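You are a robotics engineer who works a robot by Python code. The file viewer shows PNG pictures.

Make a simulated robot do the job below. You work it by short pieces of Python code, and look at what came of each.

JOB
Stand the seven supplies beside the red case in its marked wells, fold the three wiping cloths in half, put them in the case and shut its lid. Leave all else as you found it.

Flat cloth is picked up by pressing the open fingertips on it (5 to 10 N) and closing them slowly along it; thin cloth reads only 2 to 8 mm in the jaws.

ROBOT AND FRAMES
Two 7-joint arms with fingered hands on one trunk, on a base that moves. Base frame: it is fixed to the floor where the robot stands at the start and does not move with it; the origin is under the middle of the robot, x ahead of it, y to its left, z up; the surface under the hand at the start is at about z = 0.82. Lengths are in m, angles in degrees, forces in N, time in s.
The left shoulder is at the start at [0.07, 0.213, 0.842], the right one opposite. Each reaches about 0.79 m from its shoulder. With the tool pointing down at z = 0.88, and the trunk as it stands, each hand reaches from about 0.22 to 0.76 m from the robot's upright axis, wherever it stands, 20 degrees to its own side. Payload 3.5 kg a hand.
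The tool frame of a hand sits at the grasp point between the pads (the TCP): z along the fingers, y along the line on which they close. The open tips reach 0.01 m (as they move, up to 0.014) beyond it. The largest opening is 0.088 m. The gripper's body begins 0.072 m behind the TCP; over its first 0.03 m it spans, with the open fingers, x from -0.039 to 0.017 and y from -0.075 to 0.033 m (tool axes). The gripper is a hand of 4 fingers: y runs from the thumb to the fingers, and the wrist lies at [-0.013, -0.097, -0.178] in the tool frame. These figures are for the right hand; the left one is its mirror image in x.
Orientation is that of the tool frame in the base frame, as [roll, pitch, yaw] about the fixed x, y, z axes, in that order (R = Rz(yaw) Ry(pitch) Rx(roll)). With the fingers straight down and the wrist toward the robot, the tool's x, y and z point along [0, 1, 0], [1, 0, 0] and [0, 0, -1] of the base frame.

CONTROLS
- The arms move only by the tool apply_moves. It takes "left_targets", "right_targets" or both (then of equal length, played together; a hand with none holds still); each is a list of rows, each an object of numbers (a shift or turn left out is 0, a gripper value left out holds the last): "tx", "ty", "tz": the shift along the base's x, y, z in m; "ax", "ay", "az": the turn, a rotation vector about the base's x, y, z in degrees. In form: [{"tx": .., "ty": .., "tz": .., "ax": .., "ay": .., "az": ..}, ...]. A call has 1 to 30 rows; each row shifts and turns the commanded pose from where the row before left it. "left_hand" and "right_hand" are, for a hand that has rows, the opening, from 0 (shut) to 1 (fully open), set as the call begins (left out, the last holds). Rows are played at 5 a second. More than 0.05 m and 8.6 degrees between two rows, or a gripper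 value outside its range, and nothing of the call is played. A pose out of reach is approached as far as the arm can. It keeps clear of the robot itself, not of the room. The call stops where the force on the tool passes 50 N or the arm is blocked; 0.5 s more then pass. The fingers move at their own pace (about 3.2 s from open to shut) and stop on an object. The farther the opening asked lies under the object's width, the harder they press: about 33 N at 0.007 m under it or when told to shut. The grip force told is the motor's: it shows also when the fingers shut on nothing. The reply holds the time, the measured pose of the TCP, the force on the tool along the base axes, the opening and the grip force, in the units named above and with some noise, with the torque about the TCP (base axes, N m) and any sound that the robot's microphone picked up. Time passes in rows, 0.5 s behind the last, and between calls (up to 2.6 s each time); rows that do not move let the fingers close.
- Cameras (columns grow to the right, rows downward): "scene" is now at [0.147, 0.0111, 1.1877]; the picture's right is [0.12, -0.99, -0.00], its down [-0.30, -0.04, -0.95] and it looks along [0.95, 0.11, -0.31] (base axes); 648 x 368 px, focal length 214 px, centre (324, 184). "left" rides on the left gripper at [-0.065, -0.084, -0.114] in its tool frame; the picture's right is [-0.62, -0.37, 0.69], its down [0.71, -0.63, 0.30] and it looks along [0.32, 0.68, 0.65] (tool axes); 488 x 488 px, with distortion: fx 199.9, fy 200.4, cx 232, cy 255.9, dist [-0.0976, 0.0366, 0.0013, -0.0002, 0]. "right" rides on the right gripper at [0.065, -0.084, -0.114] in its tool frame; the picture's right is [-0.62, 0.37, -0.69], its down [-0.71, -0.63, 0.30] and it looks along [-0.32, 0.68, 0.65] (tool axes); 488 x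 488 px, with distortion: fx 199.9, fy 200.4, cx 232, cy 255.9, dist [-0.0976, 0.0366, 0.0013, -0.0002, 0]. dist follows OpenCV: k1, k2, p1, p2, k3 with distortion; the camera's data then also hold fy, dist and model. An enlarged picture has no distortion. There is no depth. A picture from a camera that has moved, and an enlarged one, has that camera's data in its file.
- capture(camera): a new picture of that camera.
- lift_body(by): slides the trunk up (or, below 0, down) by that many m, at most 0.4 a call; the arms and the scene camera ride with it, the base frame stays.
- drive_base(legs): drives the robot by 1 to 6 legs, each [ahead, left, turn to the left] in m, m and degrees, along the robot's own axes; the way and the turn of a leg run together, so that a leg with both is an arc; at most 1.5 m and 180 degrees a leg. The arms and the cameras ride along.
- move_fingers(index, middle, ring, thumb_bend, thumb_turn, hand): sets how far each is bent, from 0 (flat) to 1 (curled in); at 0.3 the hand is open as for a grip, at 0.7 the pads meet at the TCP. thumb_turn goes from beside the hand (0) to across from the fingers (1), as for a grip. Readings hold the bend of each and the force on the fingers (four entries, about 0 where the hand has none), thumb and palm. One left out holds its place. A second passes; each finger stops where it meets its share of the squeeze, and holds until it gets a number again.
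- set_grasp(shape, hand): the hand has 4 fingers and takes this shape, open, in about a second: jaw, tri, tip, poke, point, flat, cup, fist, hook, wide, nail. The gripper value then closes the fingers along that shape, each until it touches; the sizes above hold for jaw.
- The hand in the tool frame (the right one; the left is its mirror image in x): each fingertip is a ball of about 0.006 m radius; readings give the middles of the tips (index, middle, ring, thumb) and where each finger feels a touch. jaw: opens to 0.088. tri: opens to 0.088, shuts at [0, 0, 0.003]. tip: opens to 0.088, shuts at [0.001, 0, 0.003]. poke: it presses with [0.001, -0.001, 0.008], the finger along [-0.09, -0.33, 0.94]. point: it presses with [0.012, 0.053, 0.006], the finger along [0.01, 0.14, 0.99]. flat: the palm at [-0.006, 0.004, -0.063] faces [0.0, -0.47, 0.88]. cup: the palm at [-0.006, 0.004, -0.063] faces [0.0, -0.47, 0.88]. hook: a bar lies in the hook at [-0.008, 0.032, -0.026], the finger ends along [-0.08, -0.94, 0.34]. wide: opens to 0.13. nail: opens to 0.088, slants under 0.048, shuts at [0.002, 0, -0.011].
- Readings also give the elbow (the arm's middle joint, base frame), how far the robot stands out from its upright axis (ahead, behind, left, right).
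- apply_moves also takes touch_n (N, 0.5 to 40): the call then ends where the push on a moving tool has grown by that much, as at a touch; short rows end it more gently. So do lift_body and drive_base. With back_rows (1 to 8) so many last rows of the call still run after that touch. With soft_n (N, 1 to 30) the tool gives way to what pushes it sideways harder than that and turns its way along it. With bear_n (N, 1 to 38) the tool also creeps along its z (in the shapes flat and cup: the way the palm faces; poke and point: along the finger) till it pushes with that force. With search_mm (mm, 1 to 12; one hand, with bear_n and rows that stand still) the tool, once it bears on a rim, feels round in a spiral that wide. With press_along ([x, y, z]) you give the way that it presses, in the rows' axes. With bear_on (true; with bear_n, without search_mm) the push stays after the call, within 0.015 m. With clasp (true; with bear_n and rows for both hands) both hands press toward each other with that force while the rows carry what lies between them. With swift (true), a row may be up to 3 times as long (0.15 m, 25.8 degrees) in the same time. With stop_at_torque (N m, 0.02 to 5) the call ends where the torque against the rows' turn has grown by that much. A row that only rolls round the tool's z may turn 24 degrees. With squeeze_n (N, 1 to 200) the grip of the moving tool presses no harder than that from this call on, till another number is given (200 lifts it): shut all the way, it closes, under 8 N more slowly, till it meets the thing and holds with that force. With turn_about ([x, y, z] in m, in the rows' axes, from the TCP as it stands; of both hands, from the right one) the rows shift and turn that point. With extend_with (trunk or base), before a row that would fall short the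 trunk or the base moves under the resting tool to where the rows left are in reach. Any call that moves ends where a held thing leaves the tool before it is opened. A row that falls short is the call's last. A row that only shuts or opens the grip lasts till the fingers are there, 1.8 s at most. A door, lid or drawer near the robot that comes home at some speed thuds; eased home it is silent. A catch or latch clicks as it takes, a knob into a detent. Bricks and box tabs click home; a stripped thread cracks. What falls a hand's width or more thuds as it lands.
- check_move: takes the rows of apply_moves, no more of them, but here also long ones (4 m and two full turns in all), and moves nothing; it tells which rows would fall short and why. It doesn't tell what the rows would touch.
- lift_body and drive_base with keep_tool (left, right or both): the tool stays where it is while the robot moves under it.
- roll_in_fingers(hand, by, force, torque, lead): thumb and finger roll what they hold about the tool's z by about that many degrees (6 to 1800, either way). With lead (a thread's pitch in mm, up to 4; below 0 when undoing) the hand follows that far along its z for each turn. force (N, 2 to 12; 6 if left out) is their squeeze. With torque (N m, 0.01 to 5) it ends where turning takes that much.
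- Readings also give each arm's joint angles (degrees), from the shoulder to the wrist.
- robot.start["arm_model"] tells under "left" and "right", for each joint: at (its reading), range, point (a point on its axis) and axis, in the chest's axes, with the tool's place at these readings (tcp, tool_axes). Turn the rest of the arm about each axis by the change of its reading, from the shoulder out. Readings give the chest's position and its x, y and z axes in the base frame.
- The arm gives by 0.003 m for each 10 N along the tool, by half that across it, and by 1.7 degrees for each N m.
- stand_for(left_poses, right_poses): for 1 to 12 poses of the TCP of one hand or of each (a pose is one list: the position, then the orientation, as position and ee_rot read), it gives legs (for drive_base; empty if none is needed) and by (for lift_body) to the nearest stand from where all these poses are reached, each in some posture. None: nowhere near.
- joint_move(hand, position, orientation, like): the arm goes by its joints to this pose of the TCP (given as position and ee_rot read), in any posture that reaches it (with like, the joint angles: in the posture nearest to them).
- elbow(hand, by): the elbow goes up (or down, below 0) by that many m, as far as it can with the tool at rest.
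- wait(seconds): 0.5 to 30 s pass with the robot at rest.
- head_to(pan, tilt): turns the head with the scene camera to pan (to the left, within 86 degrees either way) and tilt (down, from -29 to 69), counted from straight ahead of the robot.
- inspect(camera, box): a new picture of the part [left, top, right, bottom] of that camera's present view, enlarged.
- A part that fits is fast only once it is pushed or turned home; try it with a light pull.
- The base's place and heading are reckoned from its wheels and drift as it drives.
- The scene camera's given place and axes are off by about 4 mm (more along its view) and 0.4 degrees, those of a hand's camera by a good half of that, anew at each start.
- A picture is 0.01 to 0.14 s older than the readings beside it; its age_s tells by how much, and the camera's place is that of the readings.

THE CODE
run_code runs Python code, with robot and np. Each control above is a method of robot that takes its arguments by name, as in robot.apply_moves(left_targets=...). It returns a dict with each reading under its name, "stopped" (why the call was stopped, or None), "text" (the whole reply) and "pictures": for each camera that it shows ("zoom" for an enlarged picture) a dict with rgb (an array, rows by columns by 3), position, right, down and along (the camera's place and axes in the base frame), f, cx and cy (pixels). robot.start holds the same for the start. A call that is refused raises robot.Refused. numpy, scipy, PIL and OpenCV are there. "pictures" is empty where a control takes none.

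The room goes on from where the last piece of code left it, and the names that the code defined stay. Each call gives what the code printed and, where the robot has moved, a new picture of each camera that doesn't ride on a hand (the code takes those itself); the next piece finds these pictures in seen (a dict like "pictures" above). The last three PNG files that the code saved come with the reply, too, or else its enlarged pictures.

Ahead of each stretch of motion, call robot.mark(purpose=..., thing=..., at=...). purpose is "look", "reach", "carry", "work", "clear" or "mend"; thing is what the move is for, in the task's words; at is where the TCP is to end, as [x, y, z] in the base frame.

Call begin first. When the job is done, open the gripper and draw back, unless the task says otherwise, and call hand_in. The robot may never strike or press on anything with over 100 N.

Request:
begin()

```text
The code runs in /workdir/runs/start0.
time: 0.0
left_position: [0.4609, 0.2863, 1.0908]
left_ee_rot: [179.6, 0.3, 89.7]
left_wrist_force: [0.0, 0.0, 0.0]
left_ft_torque: [0.0, 0.0, 0.0]
left_finger_gap: 0.0877
left_grasp_force: 0.1
left_shape: jaw
left_bend: [0.3, 0.3, 0.3, 0.3, 0.97]
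left_finger forces: [0.0, 0.0, 0.0, 0.0, 0.0, 0.0]
left_fingertips: [[-0.0054, 0.0493, 0.0022], [0.0089, 0.0504, 0.0021], [0.0229, 0.0509, -0.0003], [-0.0007, -0.0505, 0.0007]]
left_joint angles: [164.3, 4.8, 9.2, 39.1, 80.0, -80.1, -78.2]
left_elbow: [0.177, 0.2329, 1.118]
right_position: [0.513, -0.2286, 1.0535]
right_ee_rot: [179.9, -0.4, 89.9]
right_wrist_force: [0.0, 0.0, 0.0]
right_ft_torque: [0.0, 0.0, 0.0]
right_finger_gap: 0.0877
right_grasp_force: 0.1
right_shape: jaw
right_bend: [0.3, 0.3, 0.3, 0.3, 0.97]
right_finger forces: [0.0, 0.0, 0.0, 0.1, 0.0, 0.0]
right_fingertips: [[0.0056, 0.0494, 0.0023], [-0.009, 0.0501, 0.003], [-0.0235, 0.0489, -0.0006], [0.0002, -0.0509, 0.0015]]
right_joint angles: [160.6, 7.0, 29.5, 46.2, 75.0, -61.2, -60.8]
right_elbow: [0.192, -0.235, 1.111]
trunk travel left (down, up): [-0.405, 0.435]
robot x, y, heading: [0.0003, -0.0015, 0.1]
stands out: [0.58, 0.26, 0.34, 0.3]
chest position: [0.0022, -0.0, 0.8415]
chest axes: [[1.0, 0.0, -0.0026], [0.0, 1.0, -0.0001], [0.0026, 0.0001, 1.0]]
head pan, tilt: [6.6, 17.6]
at 0 s; pictures: scene
```

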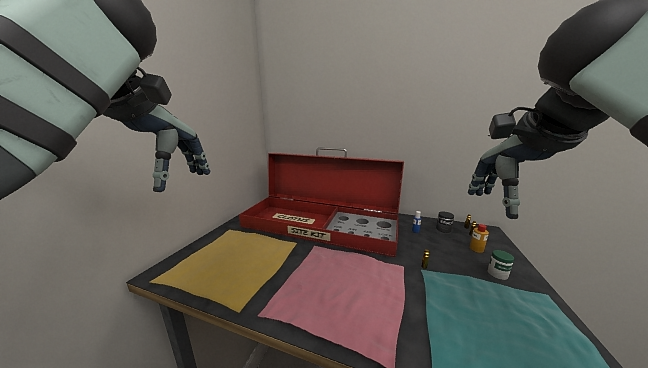

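```python
import numpy as np, cv2
from PIL import Image
print(robot.start.keys())
s=robot.start['pictures']['scene']
for k,v in s.items():
    if k!='rgb': print(k,v)
def save(p,name):
    Image.fromarray(p['rgb']).save(name)
z1=robot.inspect(camera='scene',box=[230,140,410,260])
z2=robot.inspect(camera='scene',box=[400,195,530,290])
z3=robot.inspect(camera='scene',box=[315,200,410,255])
for z in (z1,z2,z3):
    p=z['pictures']['zoom']; print({k:v for k,v in p.items() if k!='rgb'}, p['rgb'].shape)
print(robot.start['arm_model'])
```

```text
dict_keys(['stopped', 'text', 'time', 'left_position', 'left_ee_rot', 'left_wrist_force', 'left_ft_torque', 'left_finger_gap', 'left_grasp_force', 'left_shape', 'left_bend', 'left_finger forces', 'left_fingertips', 'left_joint angles', 'left_elbow', 'right_position', 'right_ee_rot', 'right_wrist_force', 'right_ft_torque', 'right_finger_gap', 'right_grasp_force', 'right_shape', 'right_bend', 'right_finger forces', 'right_fingertips', 'right_joint angles', 'right_elbow', 'trunk travel left (down, up)', 'robot x, y, heading', 'stands out', 'chest position', 'chest axes', 'head pan, tilt', 'pictures', 'arm_model'])
position [0.147  0.0111 1.1877]
right [ 1.156e-01 -9.933e-01 -2.000e-04]
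down [-0.3035 -0.0352 -0.9522]
along [ 0.9458  0.1102 -0.3056]
f 213.7
cx 324.0
cy 184.0
age_s 0.049
{'position': array([0.147 , 0.0111, 1.1877]), 'right': array([ 1.156e-01, -9.933e-01, -2.000e-04]), 'down': array([-0.3035, -0.0352, -0.9522]), 'along': array([ 0.9458,  0.1102, -0.3056]), 'f': 655.4, 'cx': 336.3, 'cy': 134.9, 'age_s': 0.049} (368, 648, 3)
{'position': array([0.147 , 0.0111, 1.1877]), 'right': array([ 1.156e-01, -9.933e-01, -2.000e-04]), 'down': array([-0.3035, -0.0352, -0.9522]), 'along': array([ 0.9458,  0.1102, -0.3056]), 'f': 827.9, 'cx': -222.2, 'cy': -42.6, 'age_s': 0.049} (368, 648, 3)
{'position': array([0.147 , 0.0111, 1.1877]), 'right': array([ 1.156e-01, -9.933e-01, -2.000e-04]), 'down': array([-0.3035, -0.0352, -0.9522]), 'along': array([ 0.9458,  0.1102, -0.3056]), 'f': 1430.0, 'cx': 66.4, 'cy': -107.1, 'age_s': 0.049} (368, 648, 3)
{'left': {'at': [164.34, 4.8, 9.17, 39.07, 80.03, -80.07, -78.2], 'range': [[-66.0, 170.0], [-23.0, 147.0], [-147.0, 147.0], [2.0, 144.0], [-84.0, 84.0], [-115.0, 115.0], [-172.0, 172.0]], 'point': [[0.0678, 0.1453, 0.0004], [0.0678, 0.2128, 0.0004], [0.0914, 0.2202, 0.0854], [0.1741, 0.2329, 0.2764], [0.3367, 0.2302, 0.4297], [0.3562, 0.2998, 0.4283], [0.3898, 0.2994, 0.3848]], 'axis': [[0.0, -1.0, -0.0001], [-0.9636, 0.0, 0.2675], [-0.2665, -0.0836, -0.9602], [0.1314, 0.9838, -0.1221], [-0.5733, 0.1759, 0.8002], [0.7738, -0.2048, 0.5994], [-0.6112, 0.0072, 0.7915]], 'slides': [False, False, False, False, False, False, False], 'tcp': [0.4551, 0.2858, 0.2517], 'tool_axes': [[0.0047, 1.0, -0.0054], [0.9999, -0.0046, 0.0118], [0.0118, -0.0055, -0.9999]]}, 'right': {'at': [160.56, 6.96, 29.51, 46.19, 75.02, -61.21, -60.76], 'range': [[-66.0, 170.0], [-23.0, 147.0], [-147.0, 147.0], [2.0, 144.0], [-84.0, 84.0], [-115.0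, 115.0], [-172.0, 172.0]], 'point': [[0.0678, -0.1455, 0.0003], [0.0678, -0.213, 0.0003], [0.0968, -0.2237, 0.0833], [0.1889, -0.2347, 0.2701], [0.3637, -0.1874, 0.4011], [0.4093, -0.2427, 0.3917], [0.4427, -0.2424, 0.348]], 'axis': [[0.0, -1.0, -0.0001], [0.9439, 0.0, -0.3303], [0.3279, -0.1213, 0.9369], [-0.4301, 0.8638, 0.2624], [0.3457, 0.4261, -0.836], [-0.6945, -0.483, -0.5333], [0.6068, 0.0051, -0.7948]], 'slides': [False, False, False, False, False, False, False], 'tcp': [0.5074, -0.2289, 0.2146], 'tool_axes': [[0.0019, 1.0, 0.0079], [1.0, -0.0019, 0.0063], [0.0063, 0.0078, -0.9999]]}}
at 0 s; pictures: 002_zoom.png, 003_zoom.png, 004_zoom.png
```

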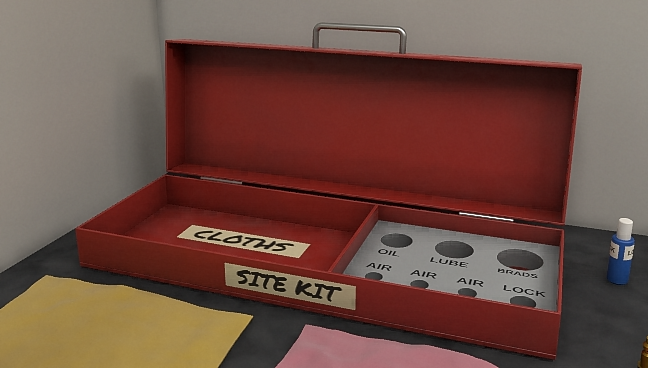

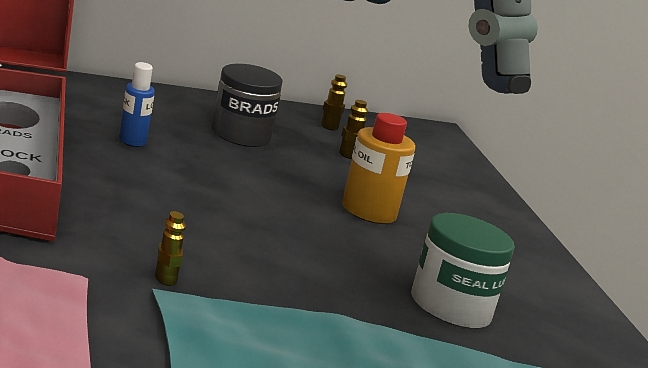

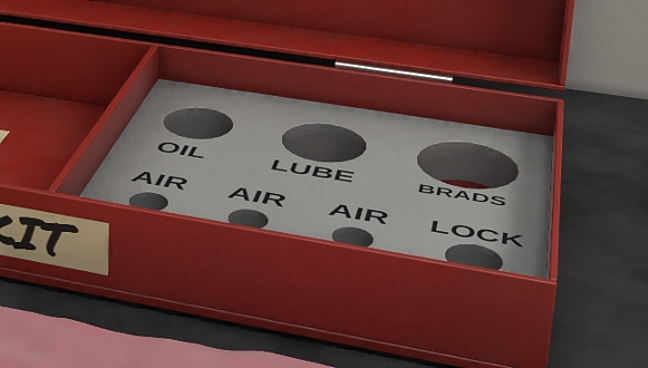

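```python
L=robot.capture(camera='left'); R=robot.capture(camera='right')
pl=L['pictures']['left']; pr=R['pictures']['right']
for p in (pl,pr): print({k:v for k,v in p.items() if k!='rgb'})
Image.fromarray(pl['rgb']).resize((976,976),Image.LANCZOS).save('l.png')
Image.fromarray(pr['rgb']).resize((976,976),Image.LANCZOS).save('r.png')
Image.fromarray(s['rgb']).resize((1944,1104),Image.LANCZOS).save('s.png')
```

```text
{'position': array([0.3753, 0.2227, 1.2045]), 'right': array([-0.3664, -0.6219, -0.692 ]), 'down': array([-0.6249,  0.7156, -0.3123]), 'along': array([ 0.6893,  0.3181, -0.6509]), 'f': 199.9, 'cx': 232.0, 'cy': 255.9, 'fy': 200.4, 'dist': array([-0.0976,  0.0366,  0.0013, -0.0002,  0.    ]), 'model': 'radial', 'age_s': 0.028}
{'position': array([ 0.4299, -0.1639,  1.1688]), 'right': array([ 0.3665, -0.6262,  0.6882]), 'down': array([-0.631 , -0.7109, -0.3108]), 'along': array([ 0.6838, -0.3202, -0.6557]), 'f': 199.9, 'cx': 232.0, 'cy': 255.9, 'fy': 200.4, 'dist': array([-0.0976,  0.0366,  0.0013, -0.0002,  0.    ]), 'model': 'radial', 'age_s': 0.048}
at 0 s; pictures: l.png, r.png, s.png
```

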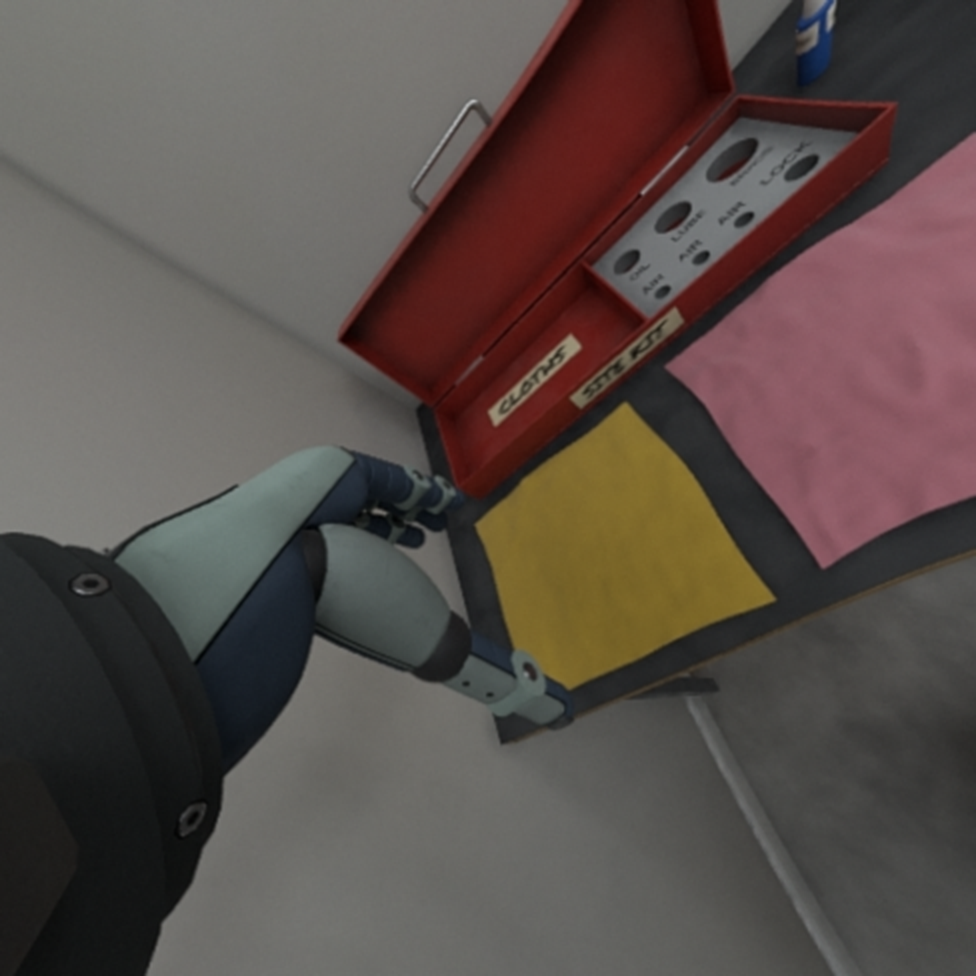

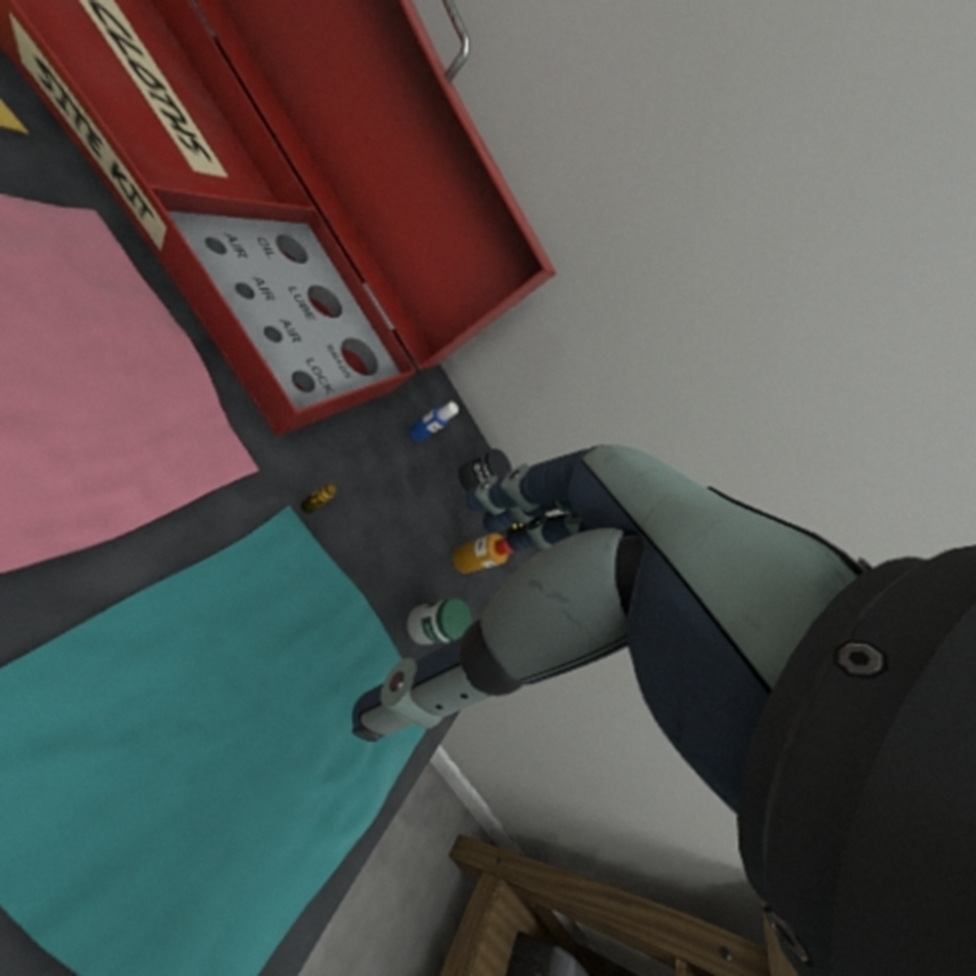

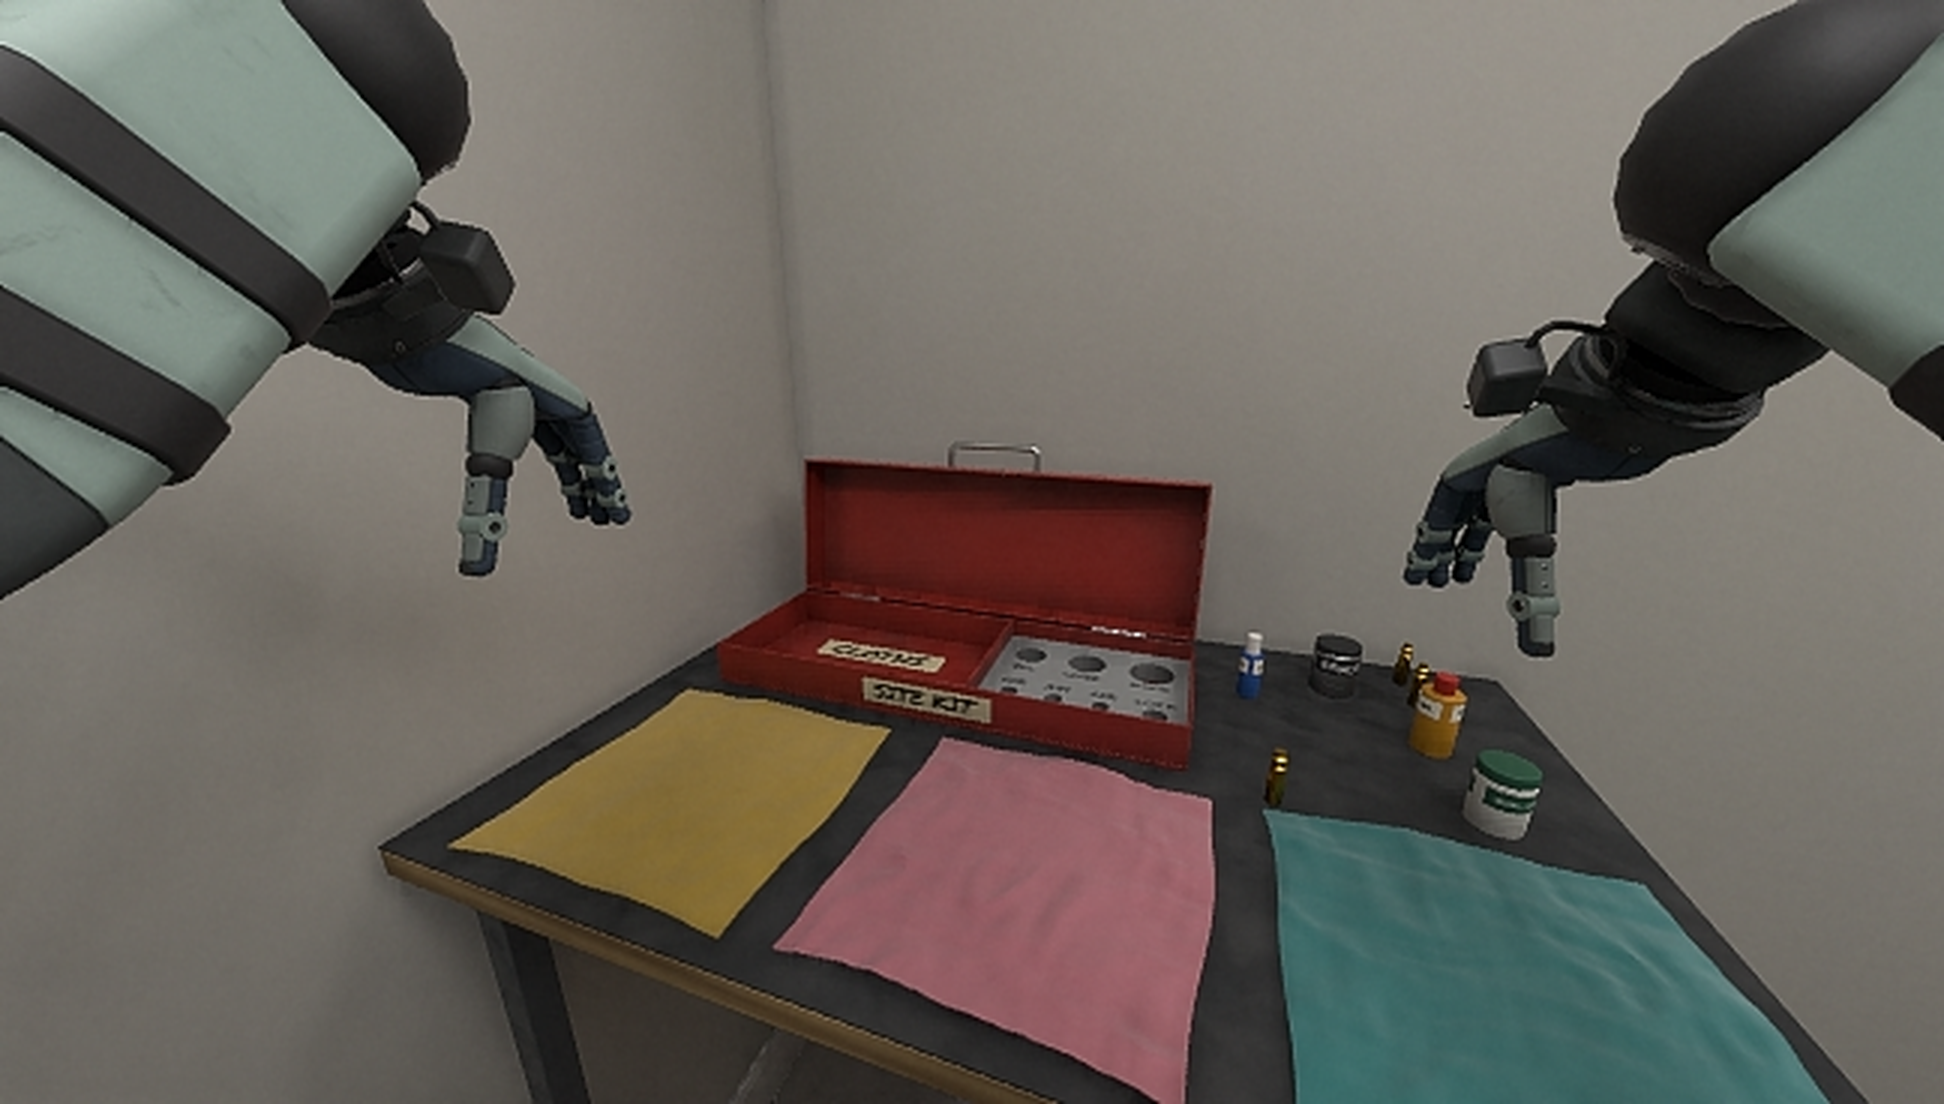

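```python
from scipy.spatial.transform import Rotation as Rot
from scipy.optimize import least_squares
def KD(p):
    K=np.array([[p['f'],0,p['cx']],[0,p.get('fy',p['f']),p['cy']],[0,0,1.]])
    D=np.array(p['dist'],float) if p.get('dist') is not None else np.zeros(5)
    return K,D
def RM(p): return np.array([p['right'],p['down'],p['along']],float)
def proj(p,X):
    X=np.atleast_2d(np.array(X,float)); K,D=KD(p)
    c=(X-np.array(p['position']))@RM(p).T
    x=c[:,0]/c[:,2]; y=c[:,1]/c[:,2]; r2=x*x+y*y
    k1,k2,p1,p2,k3=D; rad=1+k1*r2+k2*r2**2+k3*r2**3
    xd=x*rad+2*p1*x*y+p2*(r2+2*x*x); yd=y*rad+p1*(r2+2*y*y)+2*p2*x*y
    uv=np.stack([K[0,0]*xd+K[0,2],K[1,1]*yd+K[1,2]],1)
    uv[c[:,2]<=0.01]=-1e4
    return uv
def ray(p,u,v):
    K,D=KD(p)
    n=cv2.undistortPointsIter(np.array([[[u,v]]],float),K,D,None,None,(3,100,1e-9))[0,0]
    d=RM(p).T@np.array([n[0],n[1],1.]); return d/np.linalg.norm(d)
def hit(p,u,v,z):
    d=ray(p,u,v); o=np.array(p['position']); return o+d*(z-o[2])/d[2]
def tri(obs):
    A=np.zeros((3,3)); b=np.zeros(3); rs=[]
    for p,u,v in obs:
        d=ray(p,u,v); M=np.eye(3)-np.outer(d,d); A+=M; b+=M@np.array(p['position']); rs.append((M,np.array(p['position'])))
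    X=np.linalg.solve(A,b)
    return X,[round(float(np.linalg.norm(M@(X-o))),4) for M,o in rs]
def ortho(p,z,xr=(0.25,0.95),yr=(-0.55,0.65),res=0.001,grid=0.05):
    xs=np.arange(xr[1],xr[0],-res); ys=np.arange(yr[1],yr[0],-res)
    YY,XX=np.meshgrid(ys,xs)
    uv=proj(p,np.stack([XX.ravel(),YY.ravel(),np.full(XX.size,z)],1)).astype(np.float32)
    im=cv2.remap(np.ascontiguousarray(p['rgb']),uv[:,0].reshape(XX.shape),uv[:,1].reshape(XX.shape),cv2.INTER_CUBIC)
    im=im.copy()
    if grid:
        ov=im.copy()
        for x in np.arange(np.ceil(xr[0]/grid)*grid,xr[1],grid):
            r=int(round((xr[1]-x)/res)); cv2.line(ov,(0,r),(im.shape[1],r),(255,255,255),1); cv2.putText(im,'%.2f'%x,(2,r-2),0,0.4,(255,255,0),1);cv2.putText(ov,'%.2f'%x,(2,r-2),0,0.4,(255,255,0),1)
        for y in np.arange(np.ceil(yr[0]/grid)*grid,yr[1],grid):
            c=int(round((yr[1]-y)/res)); cv2.line(ov,(c,0),(c,im.shape[0]),(255,255,255),1); cv2.putText(im,'%.2f'%y,(c+2,12),0,0.4,(255,255,0),1);cv2.putText(ov,'%.2f'%y,(c+2,12),0,0.4,(255,255,0),1)
        im=cv2.addWeighted(im,0.8,ov,0.2,0)
    return im
np.set_printoptions(precision=4,suppress=True)
S0=s; L0=pl; R0=pr
def sc(u,v): return (S0,(u+.5)/3-.5,(v+.5)/3-.5)
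def lc(u,v): return (L0,(u+.5)/2-.5,(v+.5)/2-.5)
def rc(u,v): return (R0,(u+.5)/2-.5,(v+.5)/2-.5)
print('pink far right',tri([sc(1212,799),rc(259,470)]))
print('pink far left',tri([sc(943,738),rc(97,210),lc(665,367)]))
print('teal far left',tri([sc(1265,811),rc(290,506)]))
print('yellow far right',tri([sc(890,730),rc(27,133),lc(627,402)]))
print('yellow near right',tri([sc(720,938),lc(776,600)]))
print('yellow far left',tri([sc(686,690),lc(476,524)]))
print('pink near left',tri([sc(774,947),lc(823,569)]))
print('lid top right',tri([sc(1212,485),rc(555,272)]))
print('lid top left',tri([sc(806,460),lc(339,339)]))
print('case front right top',tri([sc(1191,727),rc(296,414),lc(897,103)]))
print('OIL',tri([sc(1029,654),rc(291,248),lc(627,262)]))
print('LUBE',tri([sc(1087,663),rc(324,301),lc(673,217)]))
print('BRADS',tri([sc(1152,673),rc(359,356),lc(733,160)]))
print('LOCK',tri([sc(1155,716),rc(303,381),lc(802,168)]))
for n,p in (('s',S0),('l',L0),('r',R0)):
    Image.fromarray(ortho(p,0.82)).save('o_%s.png'%n)
```

```text
pink far right (array([ 0.624 , -0.1357,  0.8231]), [0.003, 0.003])
pink far left (array([0.6886, 0.1062, 0.8249]), [0.0054, 0.0063, 0.0011])
teal far left (array([ 0.6228, -0.1783,  0.8165]), [0.004, 0.004])
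yellow far right (array([0.693 , 0.1598, 0.8266]), [0.0047, 0.0055, 0.0009])
yellow near right (array([0.4488, 0.2139, 0.8184]), [0.0005, 0.0005])
yellow far left (array([0.7463, 0.4048, 0.821 ]), [0.0017, 0.0017])
pink near left (array([0.4453, 0.175 , 0.8202]), [0.0002, 0.0002])
lid top right (array([ 0.8944, -0.1749,  1.0435]), [0.0056, 0.0056])
lid top left (array([0.9769, 0.3341, 1.0437]), [0.0008, 0.0008])
case front right top (array([ 0.6619, -0.1222,  0.8696]), [0.0034, 0.0027, 0.0014])
OIL (array([0.823 , 0.0253, 0.8531]), [0.0042, 0.0046, 0.0008])
LUBE (array([ 0.8095, -0.0394,  0.8524]), [0.0045, 0.004, 0.0008])
BRADS (array([ 0.7932, -0.1085,  0.8526]), [0.0043, 0.0043, 0.0006])
LOCK (array([ 0.7089, -0.099 ,  0.8507]), [0.0043, 0.004, 0.0008])
at 0 s; pictures: o_s.png, o_l.png, o_r.png
```

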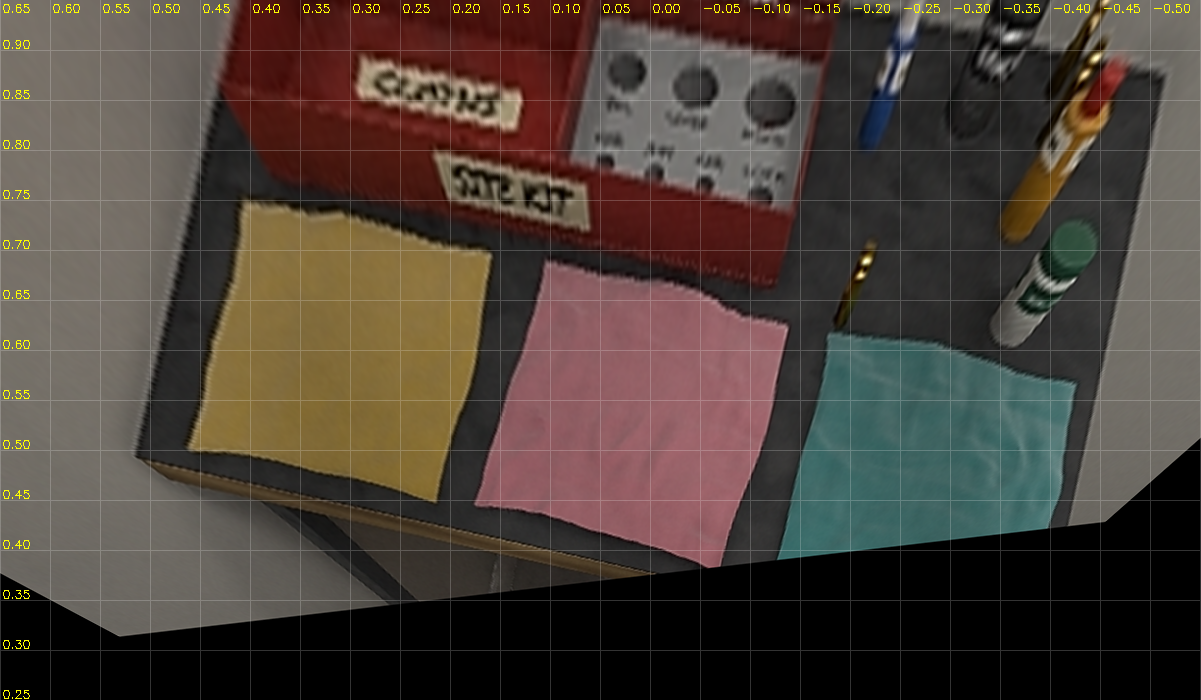

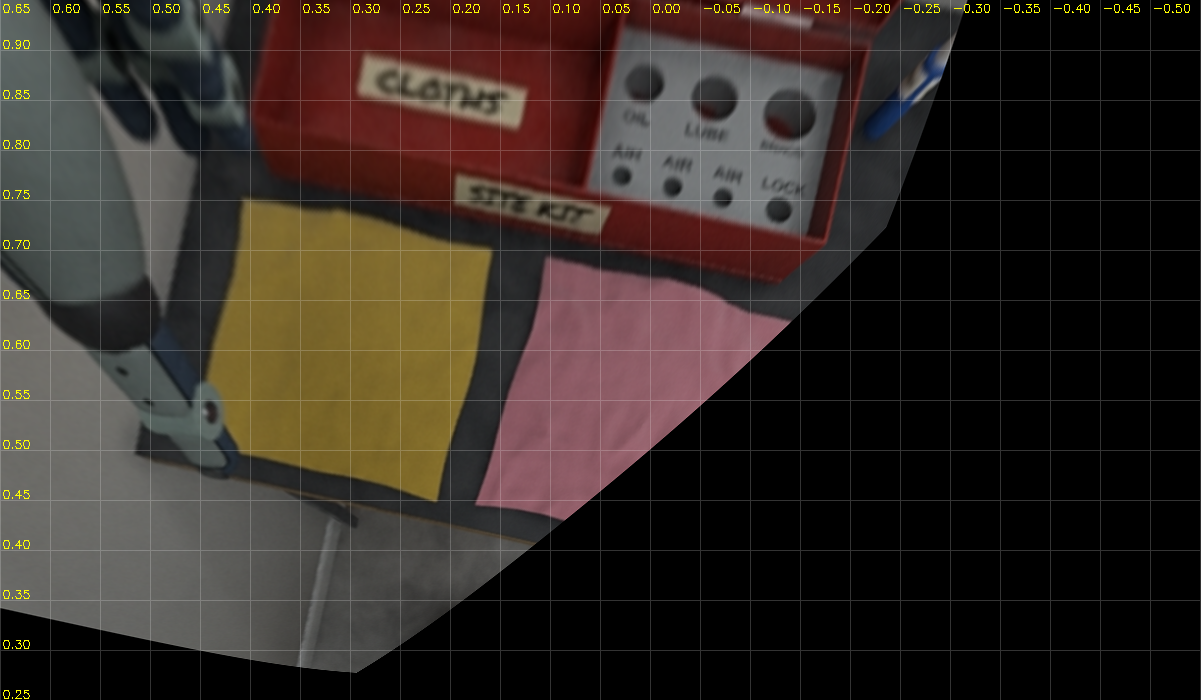

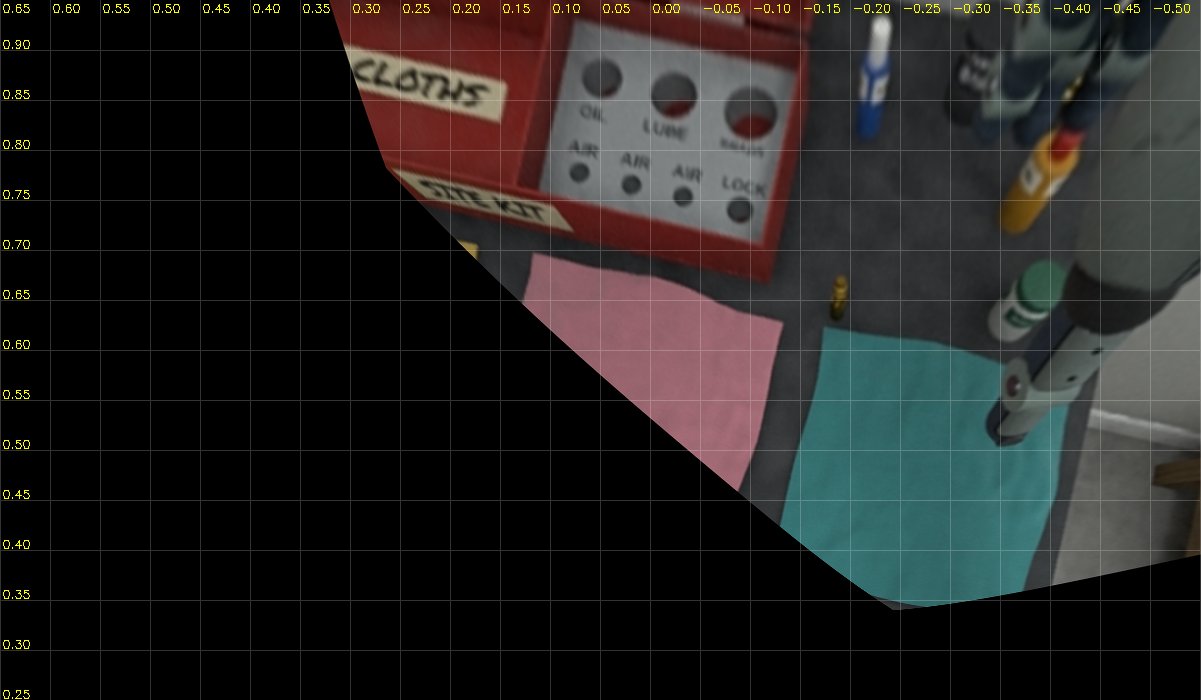

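```python
AM=robot.start['arm_model']
def fk(hand,q):
    m=AM[hand]; T=np.eye(4); pts=[]
    for i in range(7):
        a=np.array(m['axis'][i]); a/=np.linalg.norm(a); p=np.array(m['point'][i])
        pts.append((T@np.r_[p,1])[:3])
        Rr=Rot.from_rotvec(a*np.radians(q[i]-m['at'][i])).as_matrix()
        Ti=np.eye(4); Ti[:3,:3]=Rr; Ti[:3,3]=p-Rr@p; T=T@Ti
    return (T@np.r_[m['tcp'],1])[:3], T[:3,:3]@np.array(m['tool_axes']).T, np.array(pts)
print(fk('right',AM['right']['at']))
print(fk('right',[0,0,0,2,0,0,0]))
print(fk('right',[0,0,0,90,0,0,0]))
def RZ(yaw): return [180,0,90+yaw]
P=[[0.83,-0.32,0.86],[0.85,-0.41,0.86],[0.823,0.025,0.88],[0.635,-0.19,0.85],[0.62,-0.355,0.86]]
for yaw in (-12,0,15):
    r=robot.stand_for(right_poses=[p+RZ(yaw) for p in P]); print(yaw,r['text'] if r else r)
```

```text
(array([ 0.5074, -0.2289,  0.2146]), array([[ 0.0019,  1.    ,  0.0063],
       [ 1.    , -0.0019,  0.0078],
       [ 0.0079,  0.0063, -0.9999]]), array([[ 0.0678, -0.1455,  0.0003],
       [ 0.0678, -0.213 ,  0.0003],
       [ 0.0968, -0.2237,  0.0833],
       [ 0.1889, -0.2347,  0.2701],
       [ 0.3637, -0.1874,  0.4011],
       [ 0.4093, -0.2427,  0.3917],
       [ 0.4427, -0.2424,  0.348 ]]))
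(array([ 0.023 , -0.2004, -0.7889]), array([[ 0.    ,  0.7788, -0.6272],
       [ 1.    ,  0.    , -0.    ],
       [ 0.    , -0.6273, -0.7788]]), array([[ 0.0678, -0.1455,  0.0003],
       [ 0.0678, -0.213 ,  0.0003],
       [ 0.0681, -0.213 , -0.0883],
       [ 0.0397, -0.213 , -0.2949],
       [ 0.0615, -0.213 , -0.5173],
       [ 0.0591, -0.213 , -0.5896],
       [ 0.0573, -0.213 , -0.6446]]))
(array([-0.4546, -0.2004, -0.2955]), array([[ 0.    , -0.5997, -0.8002],
       [ 1.    ,  0.0001, -0.0001],
       [ 0.    , -0.8002,  0.5997]]), array([[ 0.0678, -0.1455,  0.0003],
       [ 0.0678, -0.213 ,  0.0003],
       [ 0.0681, -0.213 , -0.0883],
       [ 0.0397, -0.213 , -0.2949],
       [-0.1818, -0.213 , -0.3244],
       [-0.2541, -0.213 , -0.3246],
       [-0.3091, -0.213 , -0.3247]]))
-12 legs: [[0.3, 0.0, 0.0]]
by: 0.4
0 legs: [[0.225, 0.0, 0.0]]
by: 0.2
15 legs: [[0.375, 0.0, 0.0]]
by: 0.4
at 0 s; pictures: scene
```

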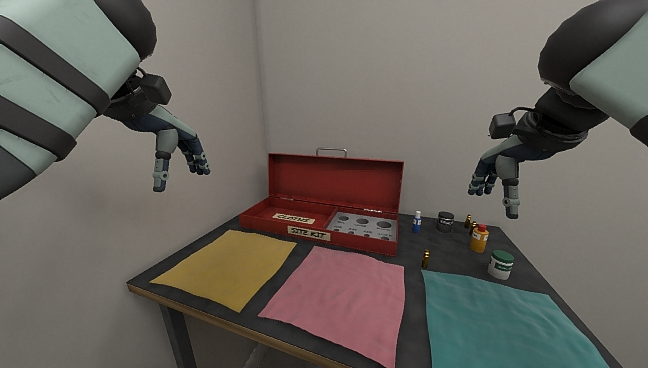

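```python
def zoom(cam,box):
    return robot.inspect(camera=cam,box=[int(b) for b in box])['pictures']['zoom']
Za=zoom('scene',[405,205,493,255]); Zb=zoom('scene',[415,238,521,298]); Zc=zoom('right',[130,180,270,340])
for z in (Za,Zb,Zc): print({k:v for k,v in z.items() if k!='rgb'},z['rgb'].shape)
for n,z in (('a',Za),('b',Zb),('c',Zc)):
    im=Image.fromarray(z['rgb']); im.resize((im.width*2,im.height*2),Image.LANCZOS).save('z%s.png'%n)
```

```text
{'position': array([0.147 , 0.0111, 1.1877]), 'right': array([ 0.1156, -0.9933, -0.0002]), 'down': array([-0.3035, -0.0352, -0.9522]), 'along': array([ 0.9458,  0.1102, -0.3056]), 'f': 1573.0, 'cx': -596.0, 'cy': -154.6, 'age_s': 0.049} (368, 648, 3)
{'position': array([0.147 , 0.0111, 1.1877]), 'right': array([ 0.1156, -0.9933, -0.0002]), 'down': array([-0.3035, -0.0352, -0.9522]), 'along': array([ 0.9458,  0.1102, -0.3056]), 'f': 1306.5, 'cx': -556.3, 'cy': -329.5, 'age_s': 0.049} (368, 648, 3)
{'position': array([ 0.4299, -0.1639,  1.1688]), 'right': array([ 0.3665, -0.6262,  0.6882]), 'down': array([-0.631 , -0.7109, -0.3108]), 'along': array([ 0.6838, -0.3202, -0.6557]), 'f': 589.3, 'cx': 342.8, 'cy': 231.8, 'age_s': 0.048} (488, 488, 3)
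at 0 s; pictures: za.png, zb.png, zc.png
```

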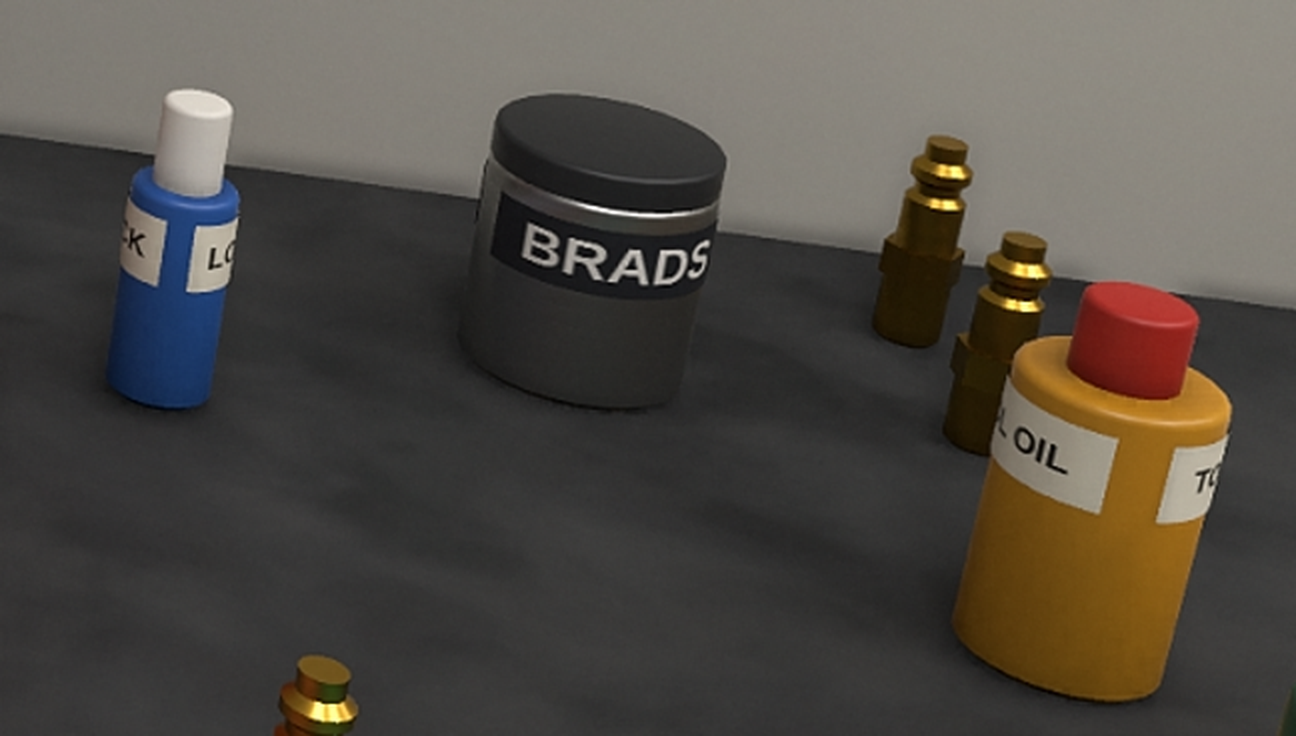

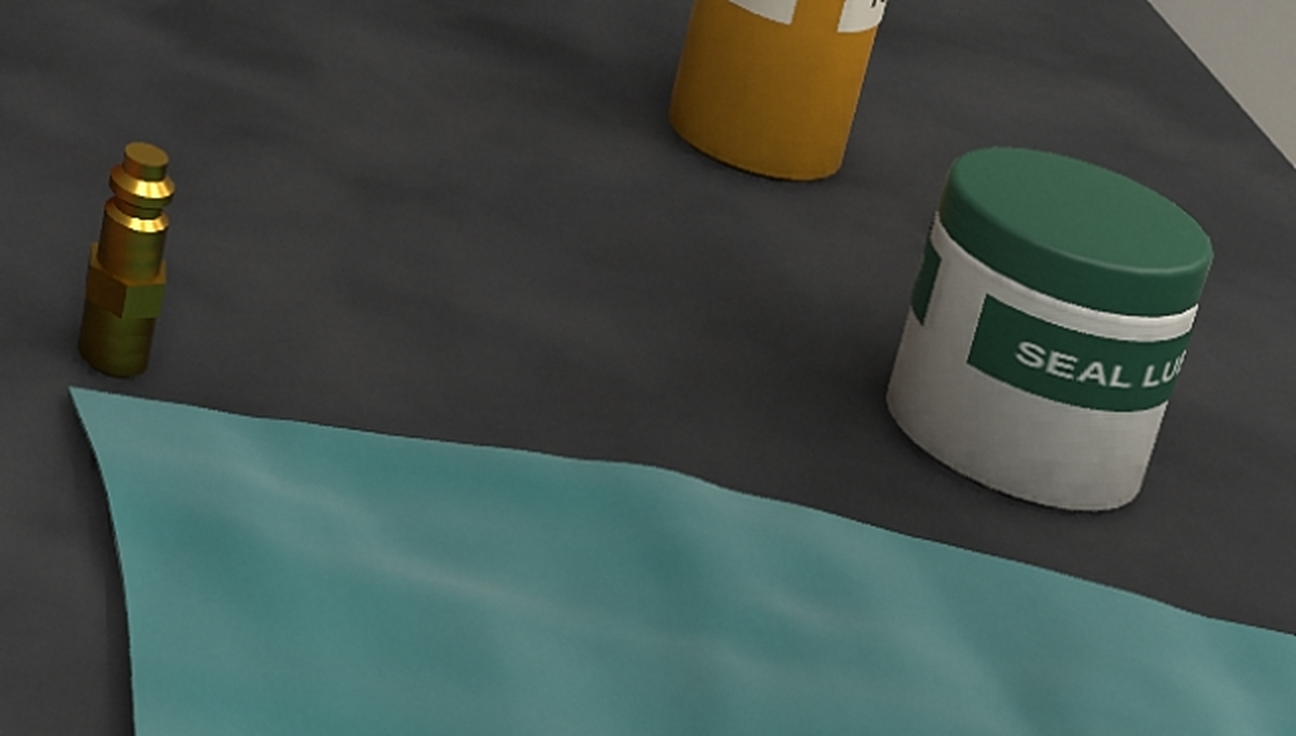

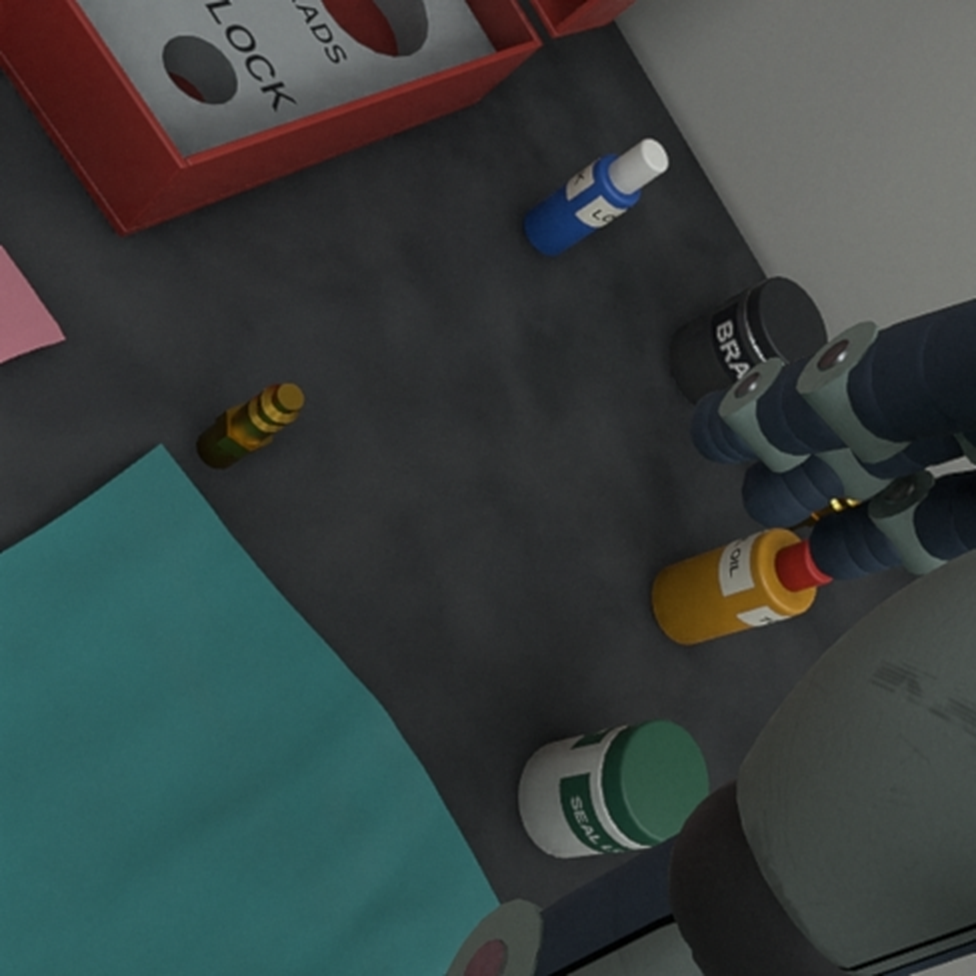

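```python
def h2(u,v): return (u+.5)/2-.5,(v+.5)/2-.5
def cyl(p,bot,top,z0=0.82):
    B=hit(p,*h2(*bot),z0); d=ray(p,*h2(*top)); o=p['position']
    t=((B-o)[:2]@d[:2])/(d[:2]@d[:2]); T=o+t*d
    return B,T[2]-z0
for n,p,b,t in [('lock',Za,(158,382),(198,102)),('brads',Za,(569,355),(610,136)),('air3',Za,(907,329),(948,144)),('air2',Za,(980,434),(1025,242)),('oil',Za,(1057,646),(1141,305)),('air1',Zb,(114,354),(147,155)),('lube',Zb,(1013,440),(1081,208)),
                ('lockR',Zc,(548,230),(654,157)),('air1R',Zc,(216,448),(288,397)),('lubeR',Zc,(567,798),(663,782))]:
    B,h=cyl(p,b,t); print(n,B,round(h,4))
def ik(hand,pos,Rm,q0,w=0.0,qref=None):
    m=AM[hand]; rg=np.array(m['range']); q0=np.clip(q0,rg[:,0]+0.1,rg[:,1]-0.1)
    qref=q0 if qref is None else qref
    def f(q):
        p,Rr,_=fk(hand,q)
        return np.r_[(p-pos)*1000,Rot.from_matrix(Rm@Rr.T).as_rotvec()*300,(q-qref)*0.003]
    r=least_squares(f,q0,bounds=(rg[:,0],rg[:,1]),max_nfev=60)
    return r.x,np.linalg.norm(r.fun[:3]),np.degrees(np.linalg.norm(r.fun[3:6])/300)
def Rdown(yaw,tilt=0): # yaw of the tool's y from base x, tilt: fingers lean forward
    return Rot.from_euler('z',yaw,degrees=True).as_matrix()@Rot.from_euler('y',-tilt,degrees=True).as_matrix()@np.array([[0,1,0],[1,0,0],[0,0,-1.]])
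qR=np.array(AM['right']['at']);qL=np.array(AM['left']['at'])
for lift in (0.1,0.2,0.3,0.4):
    print('lift',lift)
    for P in ([0.73,-0.2,0.86],[0.70,-0.2,0.86],[0.62,0.2,0.88],[0.62,0.2,0.95],[0.45,-0.1,0.86]):
        for yaw in (0,30):
            q,e,a=ik('right',np.array(P)-[0,0,0.8415+lift],Rdown(yaw),qR)
            print(P,yaw,q.round(0),round(e,1),round(a,1))
```

```text
lock [ 0.8104 -0.2201  0.82  ] 0.0696
brads [ 0.834  -0.3178  0.82  ] 0.0555
air3 [ 0.8558 -0.4014  0.82  ] 0.0477
air2 [ 0.8082 -0.3935  0.82  ] 0.047
oil [ 0.7259 -0.3663  0.82  ] 0.075
air1 [ 0.6279 -0.1903  0.82  ] 0.0484
lube [ 0.6221 -0.3599  0.82  ] 0.0542
lockR [ 0.8261 -0.2185  0.82  ] 0.0684
air1R [ 0.6357 -0.1868  0.82  ] 0.0484
lubeR [ 0.6306 -0.3605  0.82  ] 0.0514
lift 0.1
[0.73, -0.2, 0.86] 0 [112.   2.  31.  23.  41. -41. -40.] 0.0 0.0
[0.73, -0.2, 0.86] 30 [104.   6.  20.  11.   0. -63. -37.] 1.6 0.2
[0.7, -0.2, 0.86] 0 [120.  12.  44.  48.  47. -24. -42.] 0.0 0.0
[0.7, -0.2, 0.86] 30 [116.  15.  44.  37.  37. -44. -69.] 0.0 0.0
[0.62, 0.2, 0.88] 0 [ 91. -23. 144.  33.  62.  69. -77.] 49.5 8.8
[0.62, 0.2, 0.88] 30 [122. -23.  53.  40.  39. -29. -33.] 30.8 4.7
[0.62, 0.2, 0.95] 0 [130. -23.  62.  43.  60. -20. -16.] 63.4 10.5
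[0.62, 0.2, 0.95] 30 [130. -23.  44.  40.  29. -40. -22.] 39.0 5.9
[0.45, -0.1, 0.86] 0 [145.  25.  61. 124.  63.  -3.   6.] 0.0 0.0
[0.45, -0.1, 0.86] 30 [127.  43.  81. 122.  66.  -2. -35.] 0.0 0.0
lift 0.2
[0.73, -0.2, 0.86] 0 [101.   8.  56.  27.  48. -18. -56.] 0.0 0.0
[0.73, -0.2, 0.86] 30 [100.   9.  35.  22.  18. -47. -59.] 0.0 0.0
[0.7, -0.2, 0.86] 0 [110.  17.  49.  55.  43. -10. -42.] 0.0 0.0
[0.7, -0.2, 0.86] 30 [108.  20.  46.  47.  28. -31. -67.] 0.0 0.0
[0.62, 0.2, 0.88] 0 [ 74. -23. 139.  42.  40.  75. -94.] 36.5 5.8
[0.62, 0.2, 0.88] 30 [106. -23.  66.  36.  48. -11. -48.] 24.2 3.6
[0.62, 0.2, 0.95] 0 [ 86. -23. 143.  36.  57.  71. -81.] 45.1 7.9
[0.62, 0.2, 0.95] 30 [117. -23.  56.  40.  42. -24. -37.] 28.2 4.3
[0.45, -0.1, 0.86] 0 [133.  20.  53. 128.  58.  15.  12.] 0.0 0.0
[0.45, -0.1, 0.86] 30 [112.  44.  77. 126.  60.  15. -39.] 0.0 0.0
lift 0.3
[0.73, -0.2, 0.86] 0 [ 93.   7.  41.  30.  31. -17. -41.] 0.0 0.0
[0.73, -0.2, 0.86] 30 [ 85.   7.  26.  11.   0. -45. -46.] 2.7 0.3
[0.7, -0.2, 0.86] 0 [101.  15.  41.  53.  31.  -6. -36.] 0.0 0.0
[0.7, -0.2, 0.86] 30 [ 96.  19.  46.  43.  20. -26. -68.] 0.0 0.0
[0.62, 0.2, 0.88] 0 [  66.  -23.  129.   39.   25.   68. -101.] 32.3 4.3
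[0.62, 0.2, 0.88] 30 [  70.  -23.  136.   30.   35.   49. -124.] 18.5 2.3
[0.62, 0.2, 0.95] 0 [ 71. -23. 136.  42.  35.  74. -97.] 34.0 5.1
[0.62, 0.2, 0.95] 30 [100. -23.  73.  33.  50.  -3. -56.] 23.4 3.5
[0.45, -0.1, 0.86] 0 [120.  13.  43. 124.  50.  31.  13.] 0.0 0.0
[0.45, -0.1, 0.86] 30 [ 97.  43.  70. 123.  47.  30. -50.] 0.0 0.0
lift 0.4
[0.73, -0.2, 0.86] 0 [ 75.  -0.  -0.  11.   0. -27.   0.] 7.6 0.6
[0.73, -0.2, 0.86] 30 [ 75.   7.  31.  11.  -0. -35. -52.] 23.0 2.2
[0.7, -0.2, 0.86] 0 [ 84.  10.  41.  36.  24.  -7. -39.] 0.0 0.0
[0.7, -0.2, 0.86] 30 [ 74.   7.  32.  11.   0. -37. -53.] 0.6 0.1
[0.62, 0.2, 0.88] 0 [  59.  -23.  119.   32.   15.   57. -103.] 42.5 4.6
[0.62, 0.2, 0.88] 30 [  60.  -23.  130.   25.   22.   40. -133.] 30.0 3.0
[0.62, 0.2, 0.95] 0 [  64.  -23.  126.   37.   22.   65. -102.] 33.7 4.2
[0.62, 0.2, 0.95] 30 [  67.  -23.  134.   29.   30.   47. -127.] 20.2 2.4
[0.45, -0.1, 0.86] 0 [103.  10.  37. 113.  43.  43.   6.] 0.0 0.0
[0.45, -0.1, 0.86] 30 [ 89.  38.  55. 113.  23.  35. -64.] 0.0 0.0
at 0 s; pictures: none, as the robot has not moved
```

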